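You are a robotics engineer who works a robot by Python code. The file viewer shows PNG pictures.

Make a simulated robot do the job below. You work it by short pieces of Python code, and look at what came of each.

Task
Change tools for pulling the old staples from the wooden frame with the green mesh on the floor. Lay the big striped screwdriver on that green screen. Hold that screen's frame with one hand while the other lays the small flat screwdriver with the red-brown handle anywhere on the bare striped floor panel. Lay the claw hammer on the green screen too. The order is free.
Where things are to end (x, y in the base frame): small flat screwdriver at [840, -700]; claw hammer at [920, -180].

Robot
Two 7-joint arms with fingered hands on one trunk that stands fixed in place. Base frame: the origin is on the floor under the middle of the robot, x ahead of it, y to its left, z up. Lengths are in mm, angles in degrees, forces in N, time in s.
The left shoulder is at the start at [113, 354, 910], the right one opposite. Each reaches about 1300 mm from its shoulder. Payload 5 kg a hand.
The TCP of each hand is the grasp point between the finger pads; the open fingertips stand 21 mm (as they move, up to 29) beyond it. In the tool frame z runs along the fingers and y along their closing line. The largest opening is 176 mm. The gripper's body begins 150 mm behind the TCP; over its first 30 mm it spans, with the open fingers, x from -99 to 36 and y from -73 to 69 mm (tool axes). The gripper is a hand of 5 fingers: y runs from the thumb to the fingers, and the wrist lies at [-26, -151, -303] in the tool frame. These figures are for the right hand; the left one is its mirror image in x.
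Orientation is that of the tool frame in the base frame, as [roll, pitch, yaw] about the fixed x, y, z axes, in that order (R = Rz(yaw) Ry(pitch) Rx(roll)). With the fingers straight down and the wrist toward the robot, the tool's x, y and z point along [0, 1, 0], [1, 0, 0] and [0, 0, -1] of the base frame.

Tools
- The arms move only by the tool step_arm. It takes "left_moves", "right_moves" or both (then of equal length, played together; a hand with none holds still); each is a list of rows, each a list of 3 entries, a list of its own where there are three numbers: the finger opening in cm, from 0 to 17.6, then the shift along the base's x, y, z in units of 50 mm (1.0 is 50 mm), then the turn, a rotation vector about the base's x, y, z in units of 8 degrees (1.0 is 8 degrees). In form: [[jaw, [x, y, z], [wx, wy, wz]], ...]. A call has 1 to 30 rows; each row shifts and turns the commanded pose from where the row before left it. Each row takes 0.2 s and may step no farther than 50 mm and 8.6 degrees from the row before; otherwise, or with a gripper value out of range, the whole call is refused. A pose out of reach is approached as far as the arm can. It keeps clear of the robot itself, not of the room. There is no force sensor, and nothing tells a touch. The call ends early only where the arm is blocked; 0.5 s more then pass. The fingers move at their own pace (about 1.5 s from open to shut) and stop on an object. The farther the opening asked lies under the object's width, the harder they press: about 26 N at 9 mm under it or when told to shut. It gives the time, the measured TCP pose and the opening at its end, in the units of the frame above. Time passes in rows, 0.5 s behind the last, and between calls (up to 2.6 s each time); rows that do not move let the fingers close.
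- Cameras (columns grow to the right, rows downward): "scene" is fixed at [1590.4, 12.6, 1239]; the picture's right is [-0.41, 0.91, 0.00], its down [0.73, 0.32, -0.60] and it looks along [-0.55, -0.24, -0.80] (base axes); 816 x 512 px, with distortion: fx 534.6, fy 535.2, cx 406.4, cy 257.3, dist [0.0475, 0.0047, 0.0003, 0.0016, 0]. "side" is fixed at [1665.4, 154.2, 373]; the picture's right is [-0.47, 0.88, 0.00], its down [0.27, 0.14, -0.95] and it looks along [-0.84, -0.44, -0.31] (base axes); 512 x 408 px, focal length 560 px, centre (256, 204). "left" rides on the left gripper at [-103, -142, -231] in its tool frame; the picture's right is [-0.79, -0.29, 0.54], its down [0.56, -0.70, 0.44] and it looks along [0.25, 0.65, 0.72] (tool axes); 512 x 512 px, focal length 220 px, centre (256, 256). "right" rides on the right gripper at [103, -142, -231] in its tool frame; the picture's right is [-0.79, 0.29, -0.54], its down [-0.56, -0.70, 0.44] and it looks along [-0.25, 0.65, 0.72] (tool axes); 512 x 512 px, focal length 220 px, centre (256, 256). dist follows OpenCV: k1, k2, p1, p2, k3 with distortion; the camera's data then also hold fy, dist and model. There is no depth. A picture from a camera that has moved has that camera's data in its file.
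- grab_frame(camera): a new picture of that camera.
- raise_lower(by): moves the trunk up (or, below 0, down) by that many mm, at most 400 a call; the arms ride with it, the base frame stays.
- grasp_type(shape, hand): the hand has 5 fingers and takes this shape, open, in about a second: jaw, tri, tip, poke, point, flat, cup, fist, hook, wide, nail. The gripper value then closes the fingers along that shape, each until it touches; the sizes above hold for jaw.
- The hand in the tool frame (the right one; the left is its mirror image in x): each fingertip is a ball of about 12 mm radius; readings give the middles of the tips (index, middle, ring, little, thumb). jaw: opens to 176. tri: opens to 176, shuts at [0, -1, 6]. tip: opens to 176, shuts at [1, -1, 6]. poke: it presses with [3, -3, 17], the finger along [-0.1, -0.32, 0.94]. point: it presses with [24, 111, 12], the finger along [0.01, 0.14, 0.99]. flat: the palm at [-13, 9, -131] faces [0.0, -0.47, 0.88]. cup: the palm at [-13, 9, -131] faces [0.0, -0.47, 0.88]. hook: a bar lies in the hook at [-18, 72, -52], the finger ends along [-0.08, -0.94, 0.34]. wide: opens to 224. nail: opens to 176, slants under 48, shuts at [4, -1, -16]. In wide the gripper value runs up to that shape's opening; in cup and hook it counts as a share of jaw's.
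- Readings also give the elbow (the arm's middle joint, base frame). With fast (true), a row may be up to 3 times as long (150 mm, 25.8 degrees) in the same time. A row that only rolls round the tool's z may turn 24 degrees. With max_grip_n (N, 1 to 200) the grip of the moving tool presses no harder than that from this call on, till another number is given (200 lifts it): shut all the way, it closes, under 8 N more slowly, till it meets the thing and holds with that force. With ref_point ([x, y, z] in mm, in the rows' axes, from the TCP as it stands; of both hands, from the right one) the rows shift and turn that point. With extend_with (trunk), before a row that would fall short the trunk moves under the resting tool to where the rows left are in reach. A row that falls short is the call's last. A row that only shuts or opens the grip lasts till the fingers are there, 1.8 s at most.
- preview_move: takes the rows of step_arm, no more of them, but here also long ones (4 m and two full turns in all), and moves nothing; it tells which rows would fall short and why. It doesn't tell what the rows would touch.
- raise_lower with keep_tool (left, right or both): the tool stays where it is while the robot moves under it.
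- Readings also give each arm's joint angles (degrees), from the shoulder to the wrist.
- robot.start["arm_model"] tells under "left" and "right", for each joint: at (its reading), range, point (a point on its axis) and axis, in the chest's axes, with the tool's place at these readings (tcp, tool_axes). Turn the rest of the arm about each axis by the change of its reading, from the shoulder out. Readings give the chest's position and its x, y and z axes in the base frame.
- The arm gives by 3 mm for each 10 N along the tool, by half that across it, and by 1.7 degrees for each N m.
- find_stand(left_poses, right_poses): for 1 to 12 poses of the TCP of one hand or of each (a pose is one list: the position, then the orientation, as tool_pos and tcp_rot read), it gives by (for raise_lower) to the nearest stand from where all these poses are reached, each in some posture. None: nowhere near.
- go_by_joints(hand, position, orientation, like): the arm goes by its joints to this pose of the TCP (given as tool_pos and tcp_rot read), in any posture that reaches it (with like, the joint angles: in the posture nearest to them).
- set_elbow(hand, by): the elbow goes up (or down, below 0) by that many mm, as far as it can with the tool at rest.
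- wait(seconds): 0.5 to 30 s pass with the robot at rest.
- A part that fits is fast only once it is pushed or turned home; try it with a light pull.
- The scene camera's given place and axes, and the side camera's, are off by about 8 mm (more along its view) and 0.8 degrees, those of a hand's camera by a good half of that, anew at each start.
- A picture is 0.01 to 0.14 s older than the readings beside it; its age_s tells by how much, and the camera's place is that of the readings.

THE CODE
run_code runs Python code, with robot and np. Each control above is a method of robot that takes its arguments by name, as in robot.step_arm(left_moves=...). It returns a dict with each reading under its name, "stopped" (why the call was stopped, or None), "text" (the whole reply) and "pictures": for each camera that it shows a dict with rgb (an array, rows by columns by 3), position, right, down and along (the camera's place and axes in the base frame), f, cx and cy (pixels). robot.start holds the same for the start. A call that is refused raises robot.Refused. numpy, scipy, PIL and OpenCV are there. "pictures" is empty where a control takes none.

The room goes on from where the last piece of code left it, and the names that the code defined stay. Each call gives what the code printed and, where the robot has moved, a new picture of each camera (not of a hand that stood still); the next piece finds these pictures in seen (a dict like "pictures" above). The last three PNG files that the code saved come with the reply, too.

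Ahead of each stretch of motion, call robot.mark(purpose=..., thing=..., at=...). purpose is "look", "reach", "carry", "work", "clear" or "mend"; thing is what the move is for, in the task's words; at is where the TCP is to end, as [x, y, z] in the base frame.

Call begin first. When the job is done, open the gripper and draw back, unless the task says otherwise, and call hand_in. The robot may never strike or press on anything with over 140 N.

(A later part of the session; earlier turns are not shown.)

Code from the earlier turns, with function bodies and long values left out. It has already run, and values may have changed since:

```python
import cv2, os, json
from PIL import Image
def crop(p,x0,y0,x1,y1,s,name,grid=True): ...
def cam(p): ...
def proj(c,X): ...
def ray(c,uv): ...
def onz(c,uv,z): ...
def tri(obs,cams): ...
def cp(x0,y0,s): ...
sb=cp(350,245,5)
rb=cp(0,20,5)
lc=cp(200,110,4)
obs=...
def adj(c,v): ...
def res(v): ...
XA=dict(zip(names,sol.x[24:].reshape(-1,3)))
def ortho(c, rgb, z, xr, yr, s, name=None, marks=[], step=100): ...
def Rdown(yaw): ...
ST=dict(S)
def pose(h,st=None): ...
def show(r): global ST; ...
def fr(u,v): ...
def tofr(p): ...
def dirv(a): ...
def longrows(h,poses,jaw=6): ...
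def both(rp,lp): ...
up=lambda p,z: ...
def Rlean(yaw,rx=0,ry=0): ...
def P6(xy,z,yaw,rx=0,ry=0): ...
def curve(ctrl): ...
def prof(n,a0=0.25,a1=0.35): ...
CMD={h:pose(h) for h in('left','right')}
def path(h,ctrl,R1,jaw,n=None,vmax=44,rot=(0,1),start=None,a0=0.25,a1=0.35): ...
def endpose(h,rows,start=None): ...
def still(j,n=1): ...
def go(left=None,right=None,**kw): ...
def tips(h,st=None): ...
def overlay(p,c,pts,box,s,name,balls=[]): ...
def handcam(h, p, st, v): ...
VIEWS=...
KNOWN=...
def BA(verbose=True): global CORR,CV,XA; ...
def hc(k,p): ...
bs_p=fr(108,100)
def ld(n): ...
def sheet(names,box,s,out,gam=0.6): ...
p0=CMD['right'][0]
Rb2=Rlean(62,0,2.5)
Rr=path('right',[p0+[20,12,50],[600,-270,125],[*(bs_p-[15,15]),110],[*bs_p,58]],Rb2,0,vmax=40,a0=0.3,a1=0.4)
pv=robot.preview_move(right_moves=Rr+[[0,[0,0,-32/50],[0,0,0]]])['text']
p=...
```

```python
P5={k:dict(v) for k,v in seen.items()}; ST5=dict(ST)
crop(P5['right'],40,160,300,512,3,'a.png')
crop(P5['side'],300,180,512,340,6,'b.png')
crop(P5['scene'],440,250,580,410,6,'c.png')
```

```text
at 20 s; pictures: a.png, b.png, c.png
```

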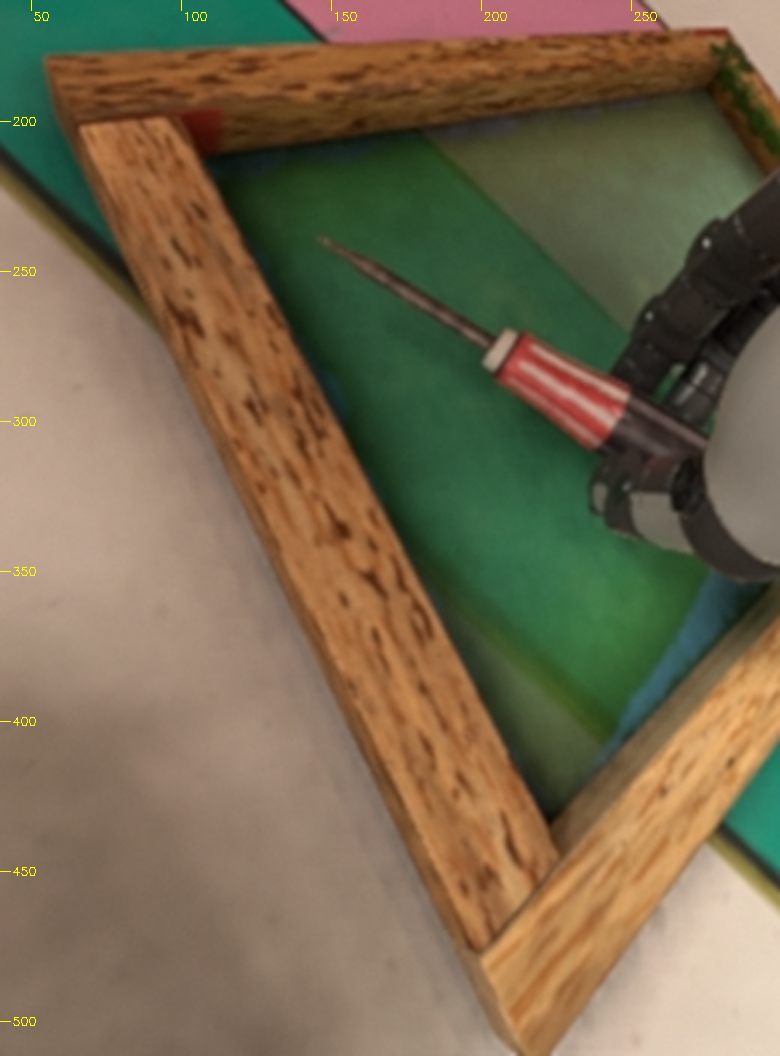

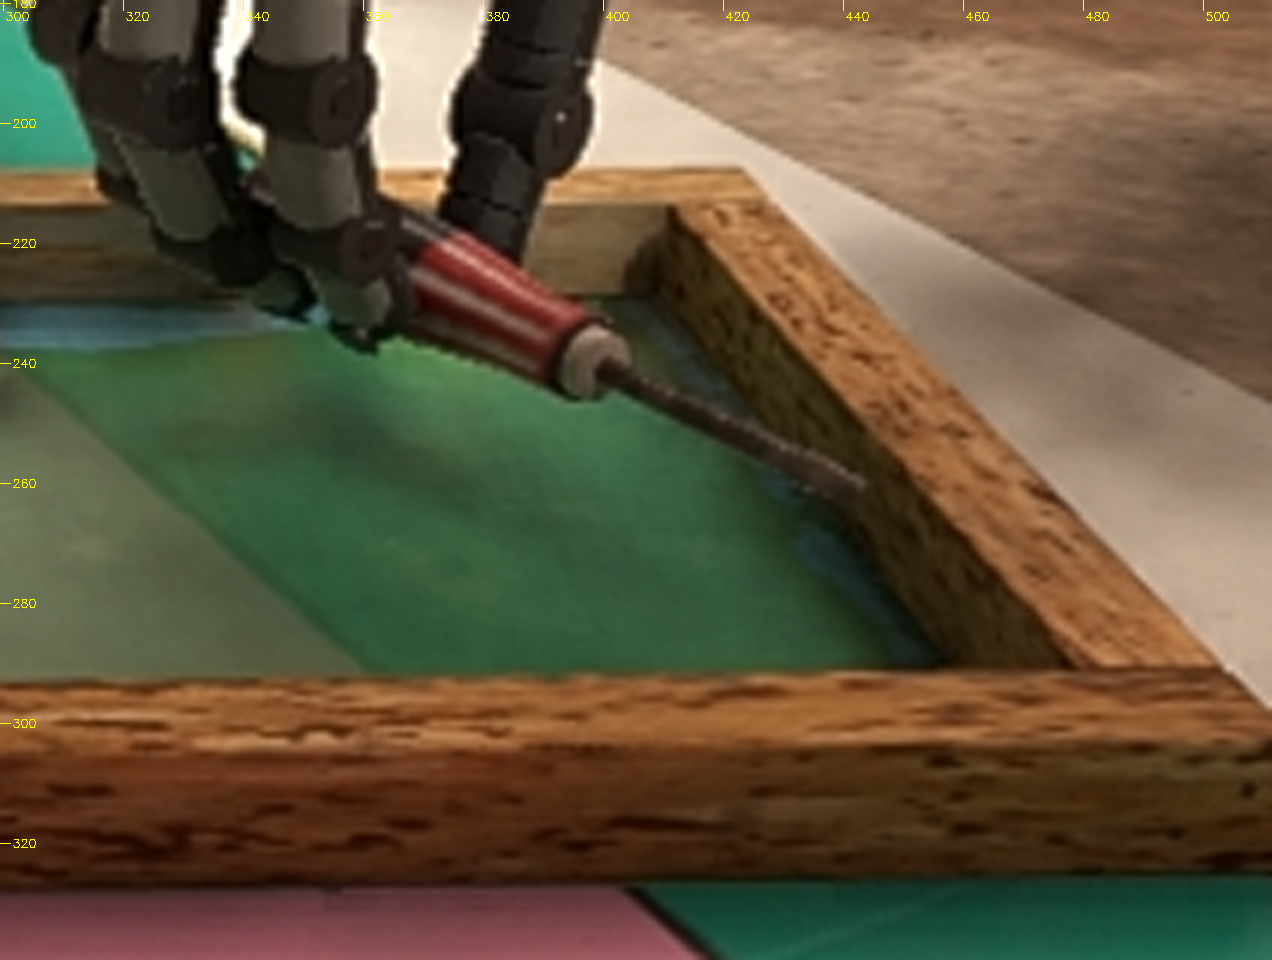

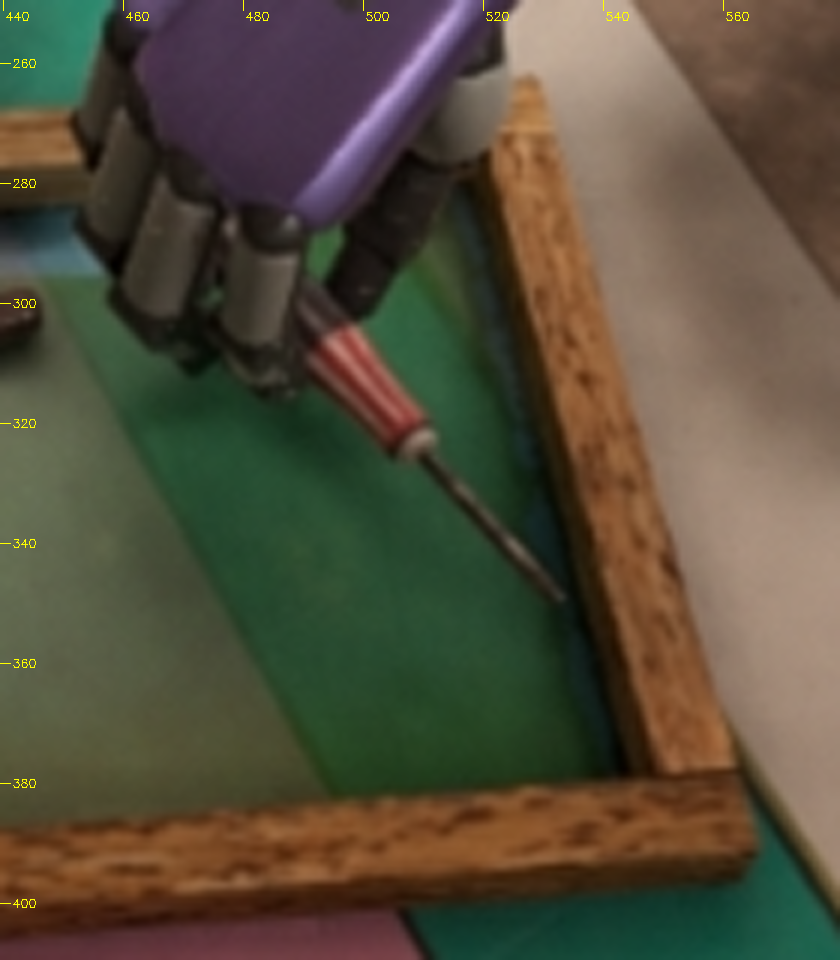

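```python
VIEWS['r5']=('right',P5['right']);VIEWS['side5']=('side',P5['side']);VIEWS['scene5']=('scene',P5['scene'])
r5=cp(40,160,3);s5=cp(300,180,6);c5=cp(440,250,6)
obs['fr_far_r']['r5']=r5(46,58); obs['fr_red_top']['r5']=r5(727,30)
obs['fr_near_out']['side']=s5(745,169)
obs['lb_near_in']={'r5':r5(559,862),'side':s5(672,205),'scene':sb(852,143),'left':lc(289,683)}
obs['lb_near_out']={'r5':r5(480,955),'side':s5(770,200),'scene':c5(553,133),'left':lc(258,738)}
obs['lb_far_in']={'r5':r5(170,117),'side':s5(1075,667),'scene':c5(662,772),'right':rb(232,131)}
obs['lb_far_out']={'r5':r5(80,126),'side':s5(1222,667),'scene':c5(735,768),'right':rb(145,84)}
obs['mesh_fr']={'r5':r5(708,90),'left':lc(288,169),'right':rb(950,527)}
obs['held_tip']={'r5':r5(318,238),'side':s5(860,491),'scene':c5(563,600)}
obs['held_neck']={'r5':r5(494,348),'side':s5(598,364),'scene':c5(419,447)}
del VIEWS['side5'],VIEWS['scene5']
KNOWN=KNOWN[:2]
BA()
O=XA['lb_near_in'][:2].copy();V=XA['lb_far_in'][:2]-O;print('inner v',np.linalg.norm(V));V/=np.linalg.norm(V);U=np.array([V[1],-V[0]])
print('dir',np.degrees(np.arctan2(V[1],V[0])))
for n in XA: print(n,tofr(XA[n]).round(1),XA[n][2].round(1))
```

```text
{'scene': [-0.33, 1.3, 2.57, 0.43, 0.45, -0.07], 'side': [0.03, 0.31, -2.34, -0.22, 0.35, 0.02], 'right': [-1.04, 1.51, -7.66, 0.32, 0.28, 0.25], 'left': [6.81, -2.6, 6.45, -0.22, 0.47, 0.32]}
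fr_white_out [ 853.4 -434.7   37.5] maxres 0.4
fr_white_in [ 880.2 -419.    38. ] maxres 0.5
fr_red_top [1170.  -232.4   39.6] maxres 1.7
fr_near_out [629.4 -25.6  36.6] maxres 0.4
fr_far_r [962.1 154.9  38.5] maxres 0.7
knot [ 765.9 -250.    38.3] maxres 0.4
ss_tip [ 936.3 -312.7   13.8] maxres 0.4
ss_neck [ 896.9 -271.6   14.7] maxres 1.4
ss_red [ 880.7 -254.1   15.7] maxres 1.5
ss_end [ 829.  -195.5   15.6] maxres 0.8
bs_tip [ 435.9 -321.7   11.2] maxres 0.5
bs_neck [ 401.2 -398.6   15.2] maxres 0.5
bs_end [ 347.3 -518.6   21.3] maxres 1.4
h_end [ 617.5 -657.3   15.8] maxres 1.2
h_neck [ 707.9 -433.6   17.3] maxres 0.3
h_face [ 758.6 -425.6   19.8] maxres 1.1
blue_end [ 568.1 -546.     8.4] maxres 0.5
blue_a [ 672.2 -385.5    3.7] maxres 0.7
blue_b [ 654.9 -375.7    4.3] maxres 0.4
pan_far [1617.4 -102.5    2.2] maxres 0.4
lb_near_in [673.5 -39.6  37.3] maxres 0.7
lb_near_out [657.8 -12.6  37.6] maxres 0.8
lb_far_in [947.3 111.5  38.3] maxres 1.3
lb_far_out [932.8 138.4  38.6] maxres 0.4
mesh_fr [1121.7 -217.2   11.6] maxres 1.3
held_tip [894.3  54.4  47.6] maxres 0.9
held_neck [851.3 -18.   51. ] maxres 0.4
r1 [0.7 0.3]
r1 [ 0.2 -0.2]
inner v 312.6874513343992
dir 28.891959622008823
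fr_white_out [432.9 -33.4] 37.5
fr_white_in [432.   -2.4] 38.0
fr_red_top [408.7 341.5] 39.6
fr_near_out [-33.5 -31.9] 36.6
fr_far_r [-30.8 346.7] 38.5
knot [228.9 -20.8] 38.3
ss_tip [366.1  98.2] 13.8
ss_neck [311.1  83.5] 14.7
ss_red [288.   77.8] 15.7
ss_end [211.7  60.8] 15.6
bs_tip [ 132.2 -344.3] 11.2
bs_neck [ 182.8 -411.9] 15.2
bs_end [ 261.8 -517. ] 21.3
h_end [ 513.8 -347.5] 15.8
h_neck [ 361.6 -160.2] 17.3
h_face [ 379.1 -112. ] 19.8
blue_end [ 392.4 -336.9] 8.4
blue_a [ 302.2 -168.3] 3.7
blue_b [ 285.3 -178.7] 4.3
pan_far [511.1 796. ] 2.2
lb_near_in [0. 0.] 37.3
lb_near_out [-31.2  -0.7] 37.6
lb_far_in [  0.  312.7] 38.3
lb_far_out [-30.6 313. ] 38.6
mesh_fr [372.1 306.6] 11.6
held_tip [ 24.4 238.7] 47.6
held_neck [ 67.1 166.1] 51.0
at 20 s; pictures: none, as the robot has not moved
```

```python
bs_p2=CMD['right'][0][:2]+5*U
Rr=path('right',[[*bs_p2,28.0]],Rb2,0,n=5,a1=0.6)
r=go(right=Rr+still(0))
robot.mark(purpose='clear',thing='big striped screwdriver',at=[float(bs_p2[0]),float(bs_p2[1])-25,110.])
p0=CMD['right'][0]
r=go(right=still(3.6)+still(4.8)+path('right',[p0+[0,0,50],p0+[12,-25,82]],Rlean(72),4.8,n=5,rot=(0.45,1),a0=0.5,a1=0.25))
```

```text
t 21.0 stopped None
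left [689.7, 279.4, 151.5] [180.0, -0.2, 34.9] gap 65.3 tips [[-10.1, 44.8, 6.6], [19.0, 45.1, 7.1], [47.9, 46.6, 0.5], [74.3, 49.2, -21.7], [0.2, -46.6, 5.4]] elbow [270.9, 703.2, 586.2] j [44.3, 47.0, -53.6, 99.6, 56.8, -41.6, -18.2]
right [819.5, -86.6, 29.2] [-179.9, -2.5, 61.8] gap 25.2 tips [[11.2, 21.7, 6.7], [-20.0, 22.4, 6.1], [-47.9, 21.7, 0.0], [-75.2, 20.4, -21.8], [0.6, -30.8, 5.0]] elbow [307.9, -328.2, 451.3] j [42.0, -0.2, -43.2, 65.3, -23.0, -66.6, 79.1]
chest [107.4, 0.4, 915.4]
right cmd [818.2 -87.3  28. ] meas-cmd [1.3 0.7 1.2]
t 23.7 stopped None
left [689.5, 279.4, 151.2] [180.0, -0.1, 34.9] gap 65.3 tips [[-10.1, 44.8, 6.6], [19.0, 45.1, 7.1], [47.9, 46.6, 0.5], [74.3, 49.2, -21.7], [0.2, -46.6, 5.4]] elbow [272.8, 699.2, 582.3] j [44.4, 47.1, -53.5, 99.7, 56.7, -41.7, -18.2]
right [830.8, -111.8, 111.1] [179.9, 0.0, 72.0] gap 48.3 tips [[11.3, 37.3, 6.7], [-19.7, 36.8, 6.0], [-48.2, 36.8, -0.3], [-75.1, 39.8, -20.8], [0.5, -38.0, 4.9]] elbow [315.4, -382.4, 453.0] j [42.7, 6.1, -43.5, 79.4, -14.9, -71.8, 64.1]
chest [107.5, 0.5, 914.3]
right cmd [ 830.2 -112.3  110. ] meas-cmd [0.6 0.5 1.1]
at 24 s; pictures: scene, right, side
```

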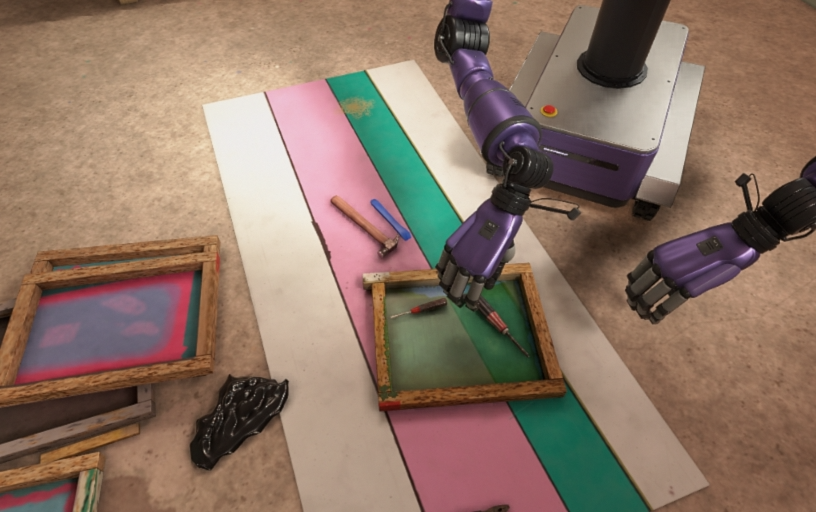

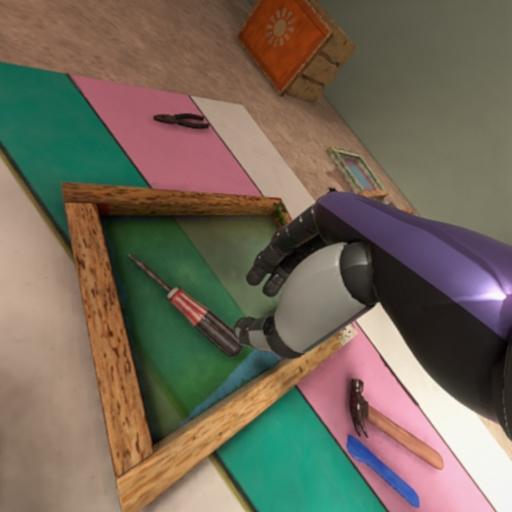

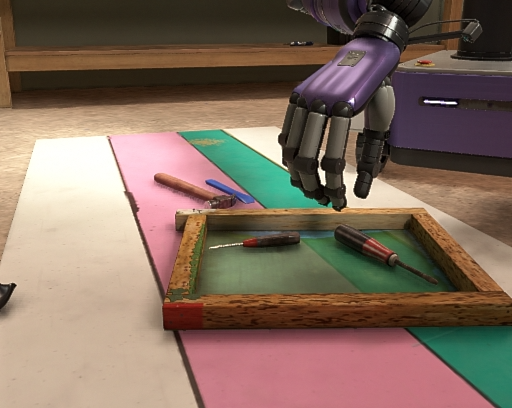

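```python
P6_={k:dict(v) for k,v in seen.items()}
ss_dir=np.degrees(np.arctan2(*(XA['ss_tip']-XA['ss_end'])[[1,0]]));print(ss_dir)
ss_g=XA['ss_end'][:2]+60*dirv(ss_dir); Rs=Rdown(ss_dir+180)
l_g=fr(-13,80); Rl=Rdown(28.9); print(ss_g,l_g)
robot.mark(purpose='reach',thing='small flat screwdriver',at=[float(ss_g[0]),float(ss_g[1]),12.])
r=robot.grasp_type(shape='nail',hand='right');show(r)
Lr=path('left',[[*(l_g+[-8,50]),150],[*l_g,110],[*l_g,32]],Rl,5.8,vmax=38,rot=(0,0.7),a0=0.3,a1=0.5)
Rr=path('right',[[*(ss_g+[-5,15]),112],[*ss_g,70]],Rs,3.4,n=len(Lr)-2)+still(3.4,2)
print(len(Lr))
pv=robot.preview_move(left_moves=Lr,right_moves=Rr)['text'];print(pv)
if pv.startswith('every'):
    robot.mark(purpose='reach',thing="green screen's frame (left hand) and small flat screwdriver (right hand)",at=[float(l_g[0]),float(l_g[1]),32.])
    r=go(left=Lr,right=Rr)
    print(tips('left').round(1),[tofr(t).round(1) for t in tips('left')]);print(tips('right').round(1))
```

```text
-47.49242937681297
[ 869.49785904 -239.75537742] [737.2589741   10.46509477]
t 24.6 stopped None
left [689.7, 279.4, 151.5] [180.0, -0.1, 34.9] gap 65.3 tips [[-10.1, 44.8, 6.6], [19.0, 45.1, 7.1], [47.9, 46.6, 0.5], [74.3, 49.2, -21.7], [0.2, -46.6, 5.4]] elbow [272.8, 699.2, 582.3] j [44.4, 47.1, -53.5, 99.7, 56.7, -41.7, -18.1]
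right [831.2, -111.8, 111.5] [179.8, -0.1, 71.8] gap 161.4 tips [[-0.9, 98.6, 5.1], [-15.9, -6.1, -77.9], [-42.8, -14.3, -93.0], [-63.8, -17.0, -101.2], [-0.4, -100.3, 3.6]] elbow [315.4, -382.4, 453.0] j [42.7, 6.0, -43.5, 79.3, -15.1, -71.9, 64.3]
chest [107.5, 0.5, 914.4]
14
every row is in reach
left fingertips at the last pose, as now bent (base frame): [[750.0, -34.0, 27.0], [775.0, -20.0, 27.0], [801.0, -7.0, 34.0], [825.0, 3.0, 55.0], [714.0, 51.0, 28.0]]
right fingertips at the last pose, as now bent (base frame): [[943.0, -172.0, 66.0], [876.0, -256.0, 148.0], [889.0, -280.0, 163.0], [902.0, -297.0, 174.0], [796.0, -306.0, 67.0]]
t 27.9 stopped None
left [736.8, 8.4, 32.6] [179.7, 0.1, 29.0] gap 58.9 tips [[-10.0, 40.9, 6.9], [18.8, 42.8, 6.8], [47.3, 41.5, -0.1], [73.8, 45.7, -21.6], [-0.3, -43.6, 5.4]] elbow [368.5, 457.3, 492.3] j [51.2, 16.0, -61.6, 70.6, 47.3, -38.9, -21.7]
right [870.7, -238.1, 70.0] [179.9, -0.1, 132.5] gap 33.1 tips [[3.8, 26.4, -15.8], [-14.7, -7.1, -84.7], [-43.7, -12.1, -98.3], [-62.6, -14.2, -109.9], [2.5, -27.9, -17.8]] elbow [398.6, -567.2, 560.8] j [58.6, 29.1, -61.4, 66.6, 59.1, -33.9, -16.5]
chest [107.3, 0.0, 916.0]
left cmd [737.3  10.5  32. ] meas-cmd [-0.5 -2.1  0.6]
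right cmd [ 869.5 -239.8   70. ] meas-cmd [1.2 1.7 0. ]
[[747.9 -32.3  25.9]
 [774.  -20.   26. ]
 [798.3  -5.   32.8]
 [823.5   4.3  54.3]
 [715.4  46.4  27. ]] [array([29.5, 68.7]), array([31.4, 97.5]), array([ 30., 126.]), array([ 34. , 152.5]), array([-55. ,  78.2])]
[[ 887.6 -217.5   85.9]
 [ 875.4 -253.9  154.7]
 [ 891.3 -278.7  168.2]
 [ 902.5 -294.1  179.8]
 [ 848.4 -255.1   87.8]]
at 28 s; pictures: scene, right, left, side
```

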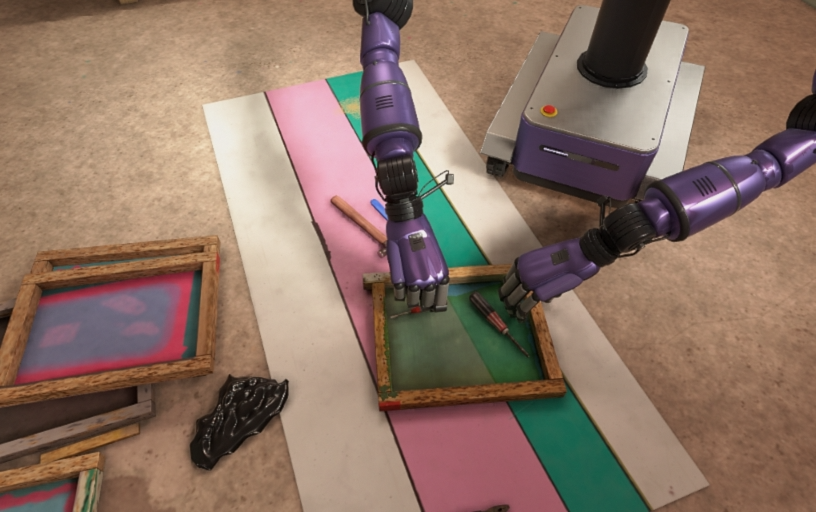

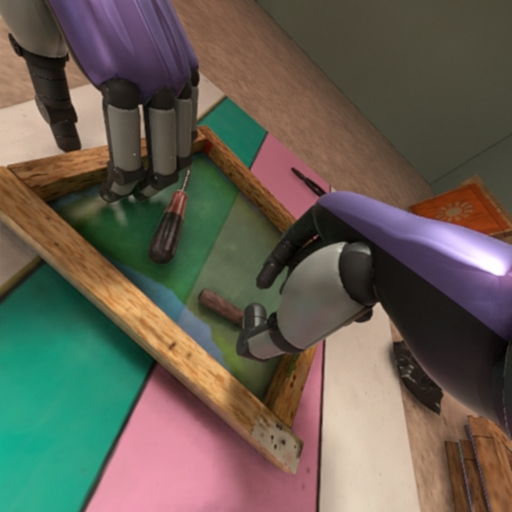

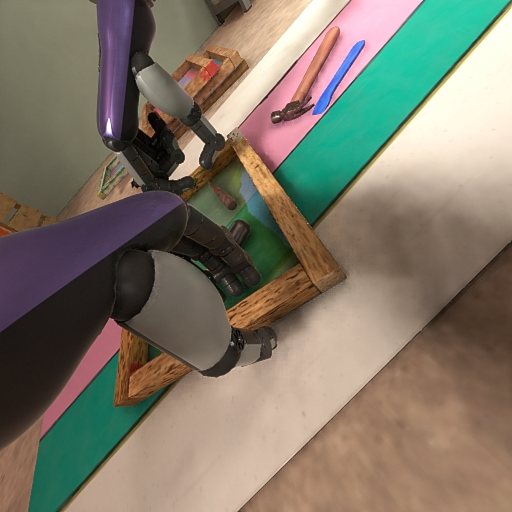

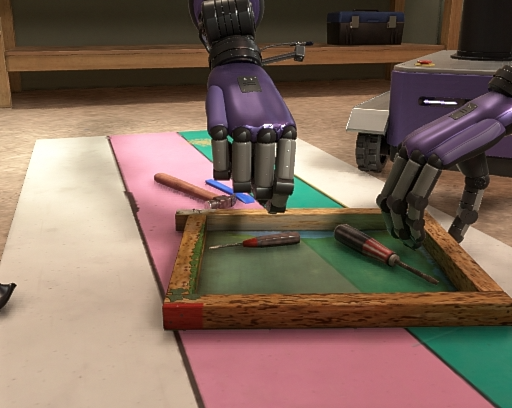

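```python
robot.mark(purpose='work',thing="green screen's frame (hold it)",at=[float(l_g[0]),float(l_g[1]),32.])
r=go(left=still(2.0,3))
print([tofr(t).round(1) for t in tips('left')])
P7={k:robot.grab_frame(camera=k)['pictures'][k] for k in('right','left','side','scene')}; ST7=dict(ST)
ssp=[XA[n] for n in('ss_end','ss_red','ss_neck','ss_tip')]
overlay(P7['right'],hc('right',P7['right']),ssp+[XA[n] for n in('fr_white_out','fr_white_in','knot')],(140,220,330,480),4,'a.png',tips('right')[[0,4]])
overlay(P7['side'],CV['side'],ssp,(195,170,325,265),9,'b.png',tips('right')[[0,4]])
overlay(P7['left'],hc('left',P7['left']),ssp+[XA[n] for n in('fr_white_out','fr_white_in','knot','lb_near_in','lb_near_out','fr_near_out')],(150,110,360,380),4,'c.png',list(tips('right')[[0,4]])+list(tips('left')[[0,4]]))
```

```text
t 29.6 stopped None
left [736.5, 9.4, 33.0] [179.8, 0.2, 28.7] gap 28.6 tips [[-11.3, 22.4, 7.4], [19.6, 24.1, 6.4], [47.2, 22.4, -0.2], [74.5, 22.7, -20.3], [0.3, -30.8, 4.4]] elbow [368.0, 463.7, 492.0] j [51.3, 16.1, -61.7, 70.6, 47.7, -39.0, -22.2]
right [870.7, -238.0, 69.9] [179.9, -0.1, 132.5] gap 32.6 tips [[2.1, 29.8, -15.6], [-15.2, -7.2, -81.6], [-44.6, -12.3, -97.4], [-64.2, -14.9, -108.0], [3.2, -31.6, -16.6]] elbow [398.6, -567.2, 560.8] j [58.6, 29.1, -61.4, 66.6, 59.0, -33.9, -16.5]
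chest [107.3, 0.0, 916.0]
left cmd [737.3  10.5  32. ] meas-cmd [-0.8 -1.1  1. ]
[array([10. , 67.4]), array([11.8, 98.3]), array([ 10.1, 125.9]), array([ 10.4, 153.3]), array([-43.2,  79.2])]
at 30 s; pictures: scene, left, side, a.png, b.png, c.png
```

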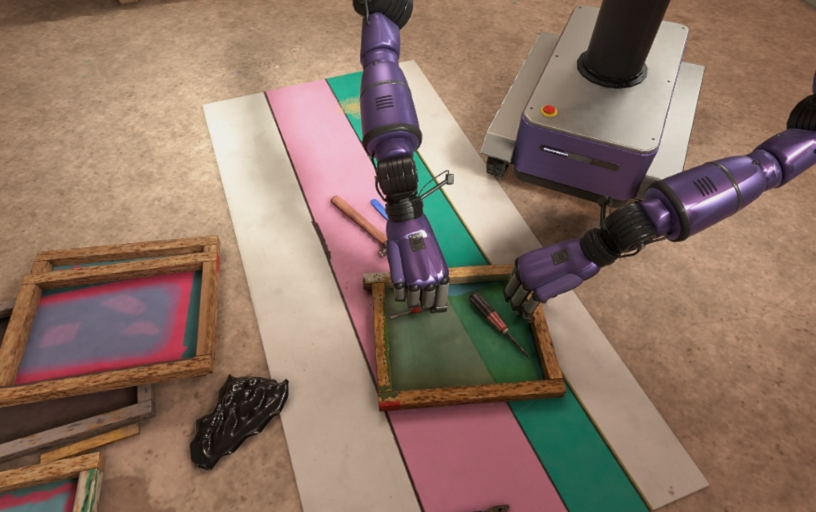

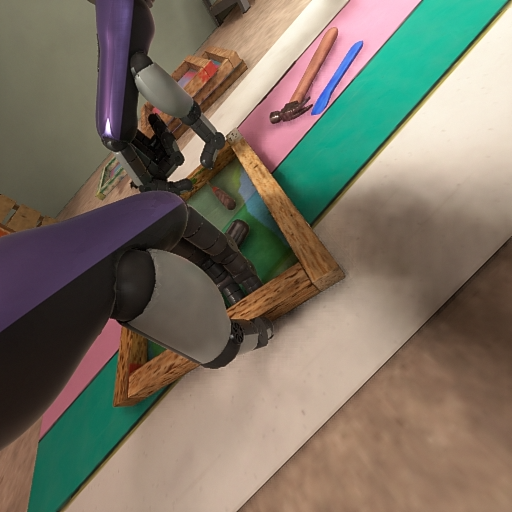

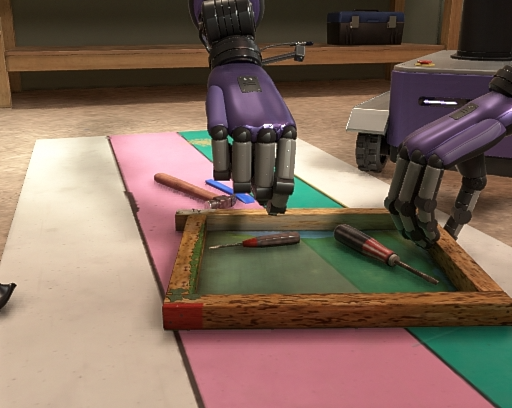

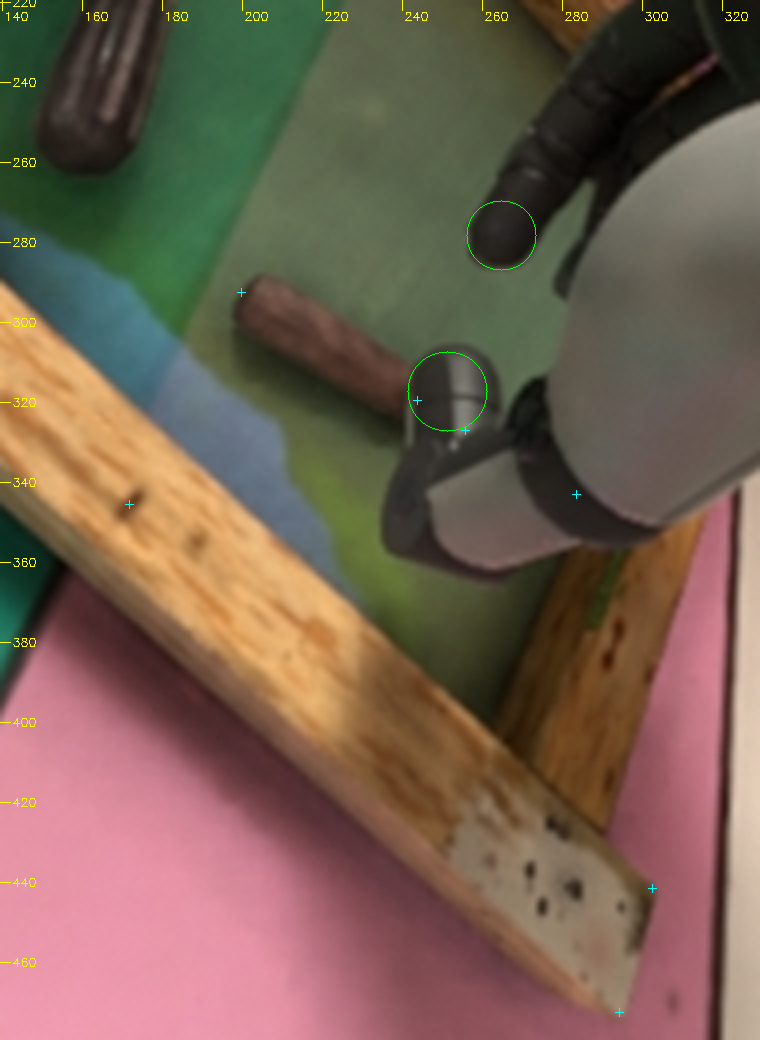

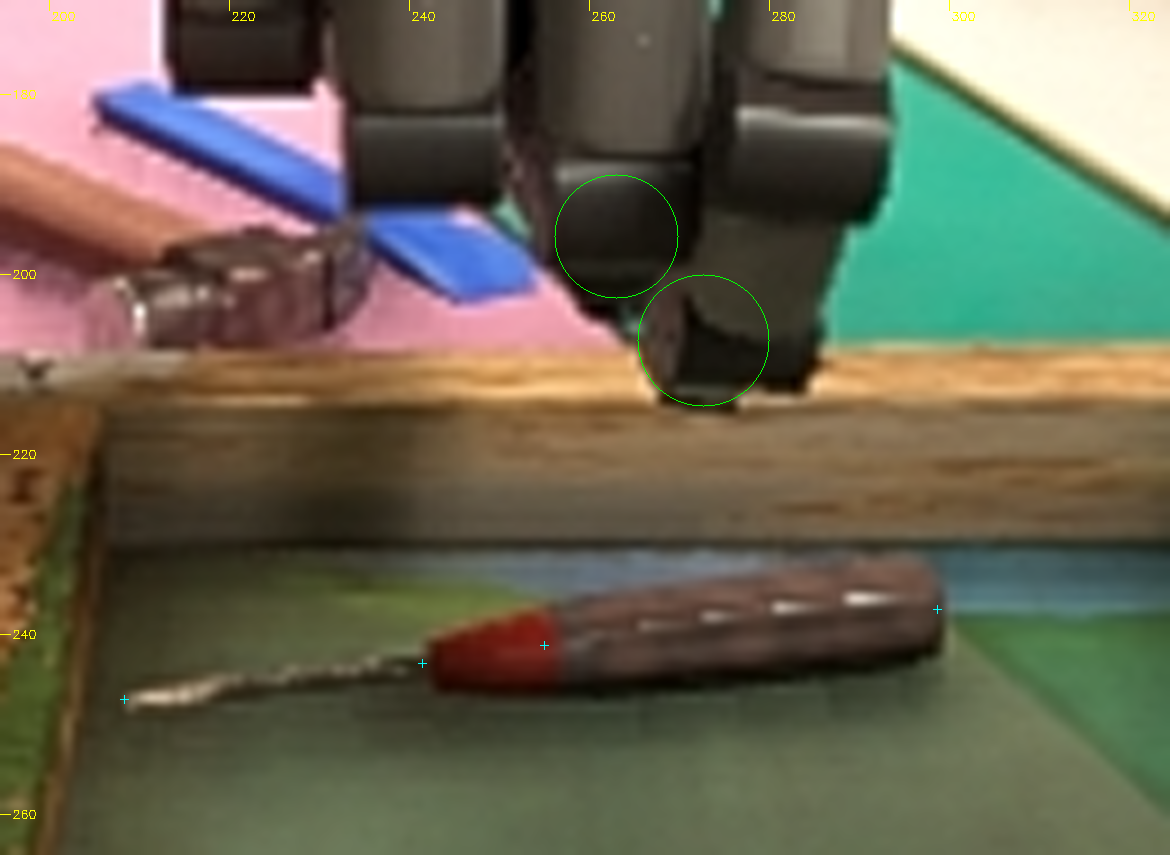

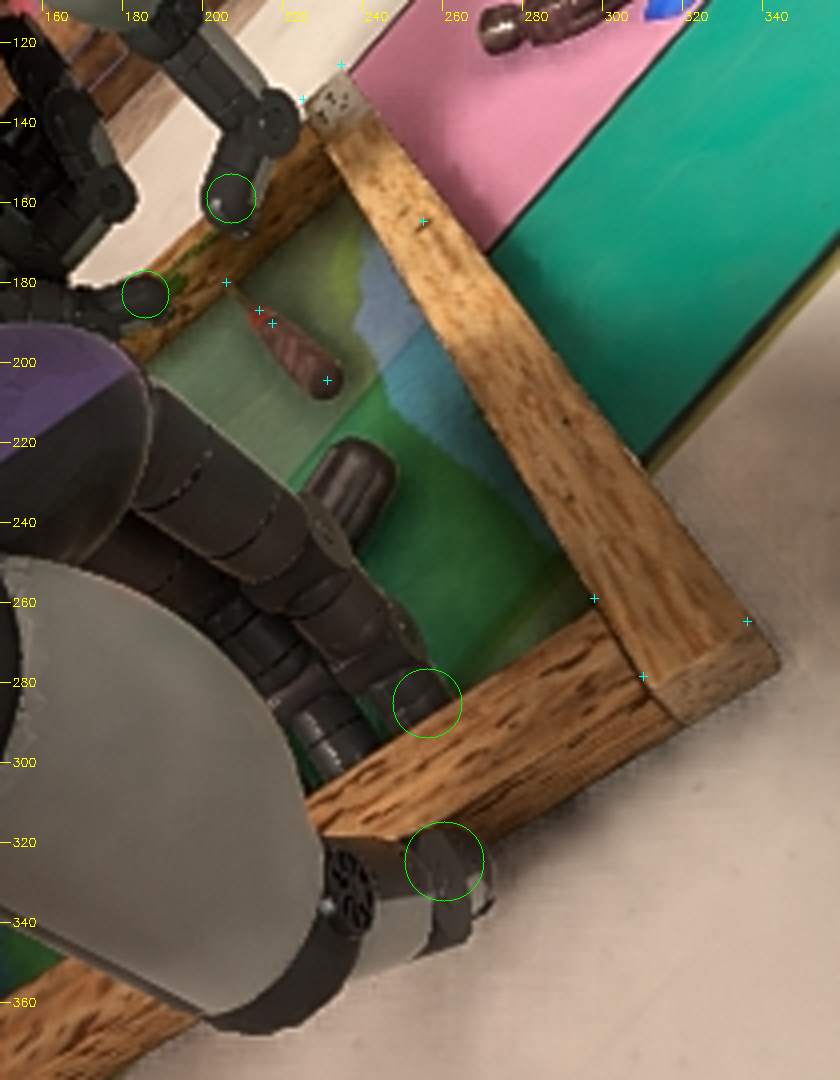

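```python
def plane_view(c,rgb,org,ax,ay,xr,yr,s,name,segs=[],circ=[]):
    a=np.arange(xr[0],xr[1],1/s);b=np.arange(yr[1],yr[0],-1/s);A,B=np.meshgrid(a,b)
    Pw=org+A[...,None]*ax+B[...,None]*ay
    uv=proj(c,Pw.reshape(-1,3)).reshape(*A.shape,2).astype('f4')
    im=cv2.remap(((rgb/255.)**0.6*255).astype('u1'),uv[...,0],uv[...,1],cv2.INTER_CUBIC).copy()
    f=lambda x,y:(int((x-xr[0])*s),int((yr[1]-y)*s))
    for g in range(int(np.ceil(xr[0]/20))*20,xr[1],20): cv2.line(im,f(g,yr[0]),f(g,yr[0]+4),(255,255,0),1);cv2.putText(im,str(g),f(g,yr[0]+5),0,0.45,(255,255,0),1)
    for g in range(int(np.ceil(yr[0]/20))*20,yr[1],20): cv2.line(im,f(xr[0],g),f(xr[0]+4,g),(255,255,0),1);cv2.putText(im,str(g),f(xr[0]+5,g),0,0.45,(255,255,0),1)
    for sg in segs: cv2.polylines(im,[np.array([f(*q) for q in sg])],False,(255,0,0),1)
    for x,y,rr in circ: cv2.circle(im,f(x,y),int(rr*s),(0,255,0),1)
    Image.fromarray(im).save(name)
p,R=pose('right');M=R.as_matrix();tp=np.array(ST['right_fingertips'])
zf=3.5
d=tofr(p)[1]/(M[:2,1]@V);print('dist to bar',d)
plane_view(hc('left',P7['left']),P7['left']['rgb'],p+3*M[:,0],M[:,1],-M[:,2],(-120,90),(-20,130),5,'a.png',
  segs=[[(-d-32,6-zf),(-d-32,38-zf),(-d,38-zf),(-d,6-zf),(90,6-zf)]],circ=[(tp[0,1],-tp[0,2],12),(tp[4,1],-tp[4,2],12),(0,15.6-zf,10)])
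ortho(hc('right',P7['right']),P7['right']['rgb'],15.6,(790,950),(-330,-160),6,'b.png',[(*t[:2],12) for t in tips('right')[[0,4]]]+[(*tips('right')[[0,4]].mean(0)[:2],2)],step=20)
```

```text
dist to bar 79.00144600857077
at 30 s; pictures: a.png, b.png
```

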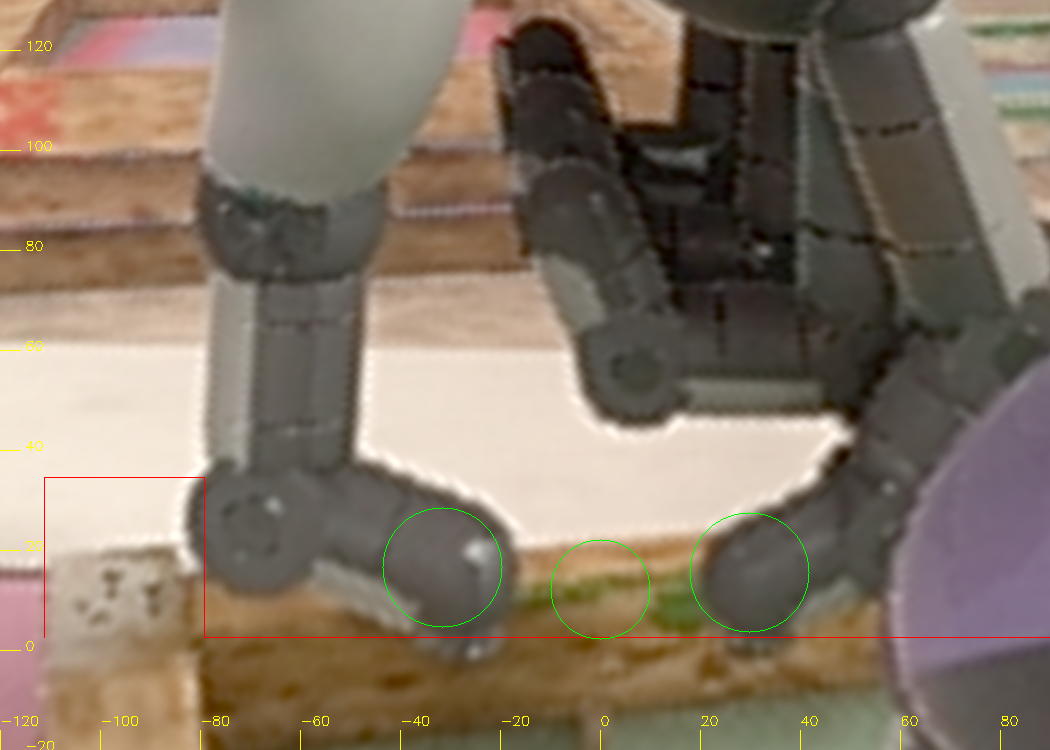

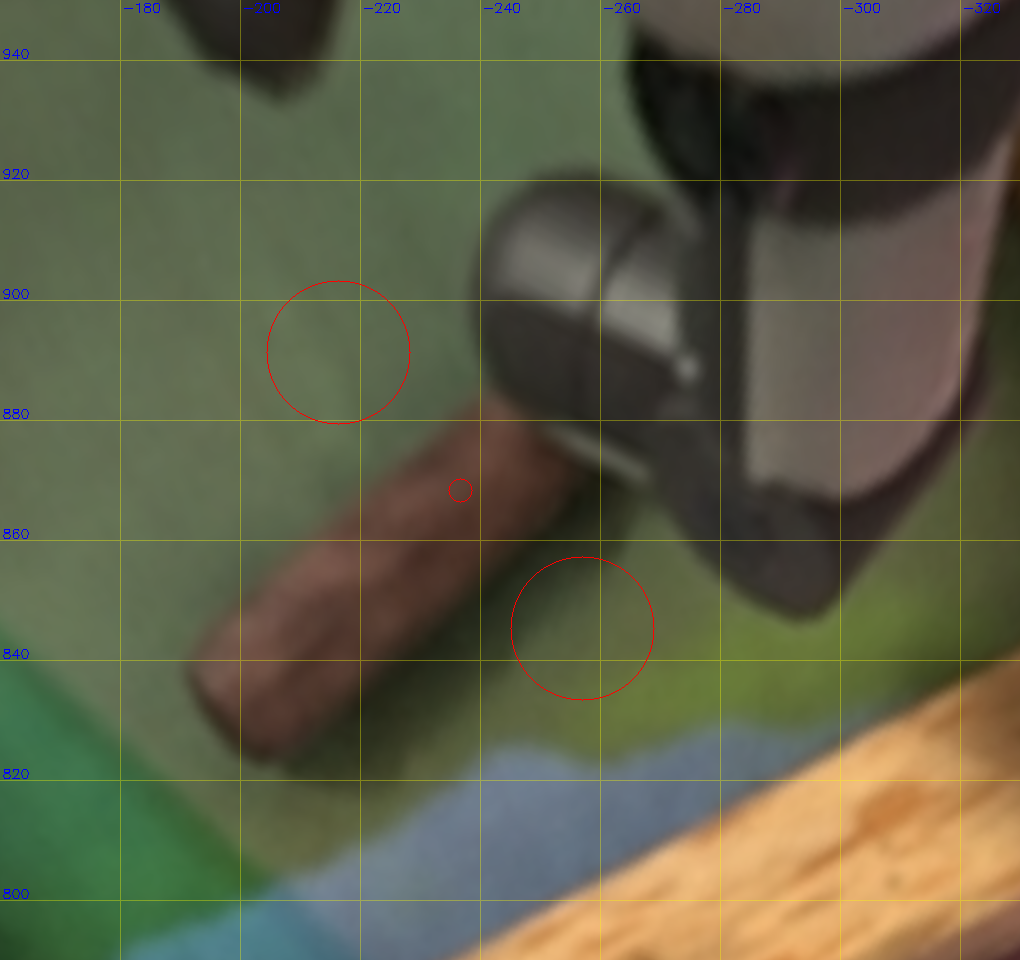

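```python
ax=np.array([830.5,-197.5])+62*dirv(-48)
Rs=Rdown(144);M=Rs.as_matrix()
ss_g=ax-(M@np.array([3,-3.8,0]))[:2]
print(ax,tofr(ax),ss_g)
robot.mark(purpose='reach',thing='small flat screwdriver',at=[float(ss_g[0]),float(ss_g[1]),6.])
tgt=ss_g-np.array([0.8,0.8])
Rr=path('right',[[*tgt,55],[*tgt,6.5]],Rs,2.2,n=7,rot=(0,0.55),a0=0.35,a1=0.65)
pv=robot.preview_move(right_moves=Rr)['text'];print(pv)
def look(tag=''):
    Pn={k:robot.grab_frame(camera=k)['pictures'][k] for k in('right','left','side')}
    p,R=pose('right');M=R.as_matrix();tp=np.array(ST['right_fingertips'])
    overlay(Pn['right'],hc('right',Pn['right']),[],(150,220,330,400),6,'a.png',tips('right')[[0,4]])
    overlay(Pn['side'],CV['side'],[],(195,185,325,275),9,'b.png',tips('right')[[0,4]])
    overlay(Pn['left'],hc('left',Pn['left']),[],(170,130,280,230),9,'c.png',tips('right')[[0,4]])
    return Pn
if pv.startswith('every'):
    r=go(right=Rr);print(tips('right')[[0,4]].round(1))
    P8=look()
```

```text
[ 871.98609759 -243.57497918] [274.51499268  75.2160723 ] [ 876.64673254 -242.26407036]
every row is in reach
right fingertips at the last pose, as now bent (base frame): [[892.0, -216.0, 23.0], [884.0, -257.0, 90.0], [905.0, -278.0, 105.0], [919.0, -292.0, 116.0], [856.0, -266.0, 25.0]]
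t 31.3 stopped None
left [736.6, 9.5, 33.2] [179.9, 0.1, 28.7] gap 28.1 tips [[-9.8, 22.8, 6.9], [18.4, 23.3, 5.9], [48.8, 24.3, 1.1], [74.5, 22.7, -20.3], [0.3, -30.8, 4.4]] elbow [368.0, 463.7, 492.0] j [51.3, 16.1, -61.6, 70.6, 47.6, -39.1, -22.0]
right [875.4, -241.9, 7.2] [-180.0, -0.2, 144.1] gap 23.3 tips [[4.3, 23.9, -15.0], [-15.2, -7.2, -81.6], [-44.6, -12.3, -97.4], [-64.2, -14.1, -107.6], [2.6, -24.7, -17.0]] elbow [423.4, -506.6, 548.5] j [60.1, 21.5, -59.1, 47.4, 82.5, -35.1, -54.7]
chest [107.3, 0.1, 916.0]
right cmd [ 875.8 -243.1    6.5] meas-cmd [-0.4  1.2  0.7]
[[ 886.  -220.    22.2]
 [ 858.9 -260.4   24.2]]
at 31 s; pictures: scene, right, side, a.png, b.png, c.png
```

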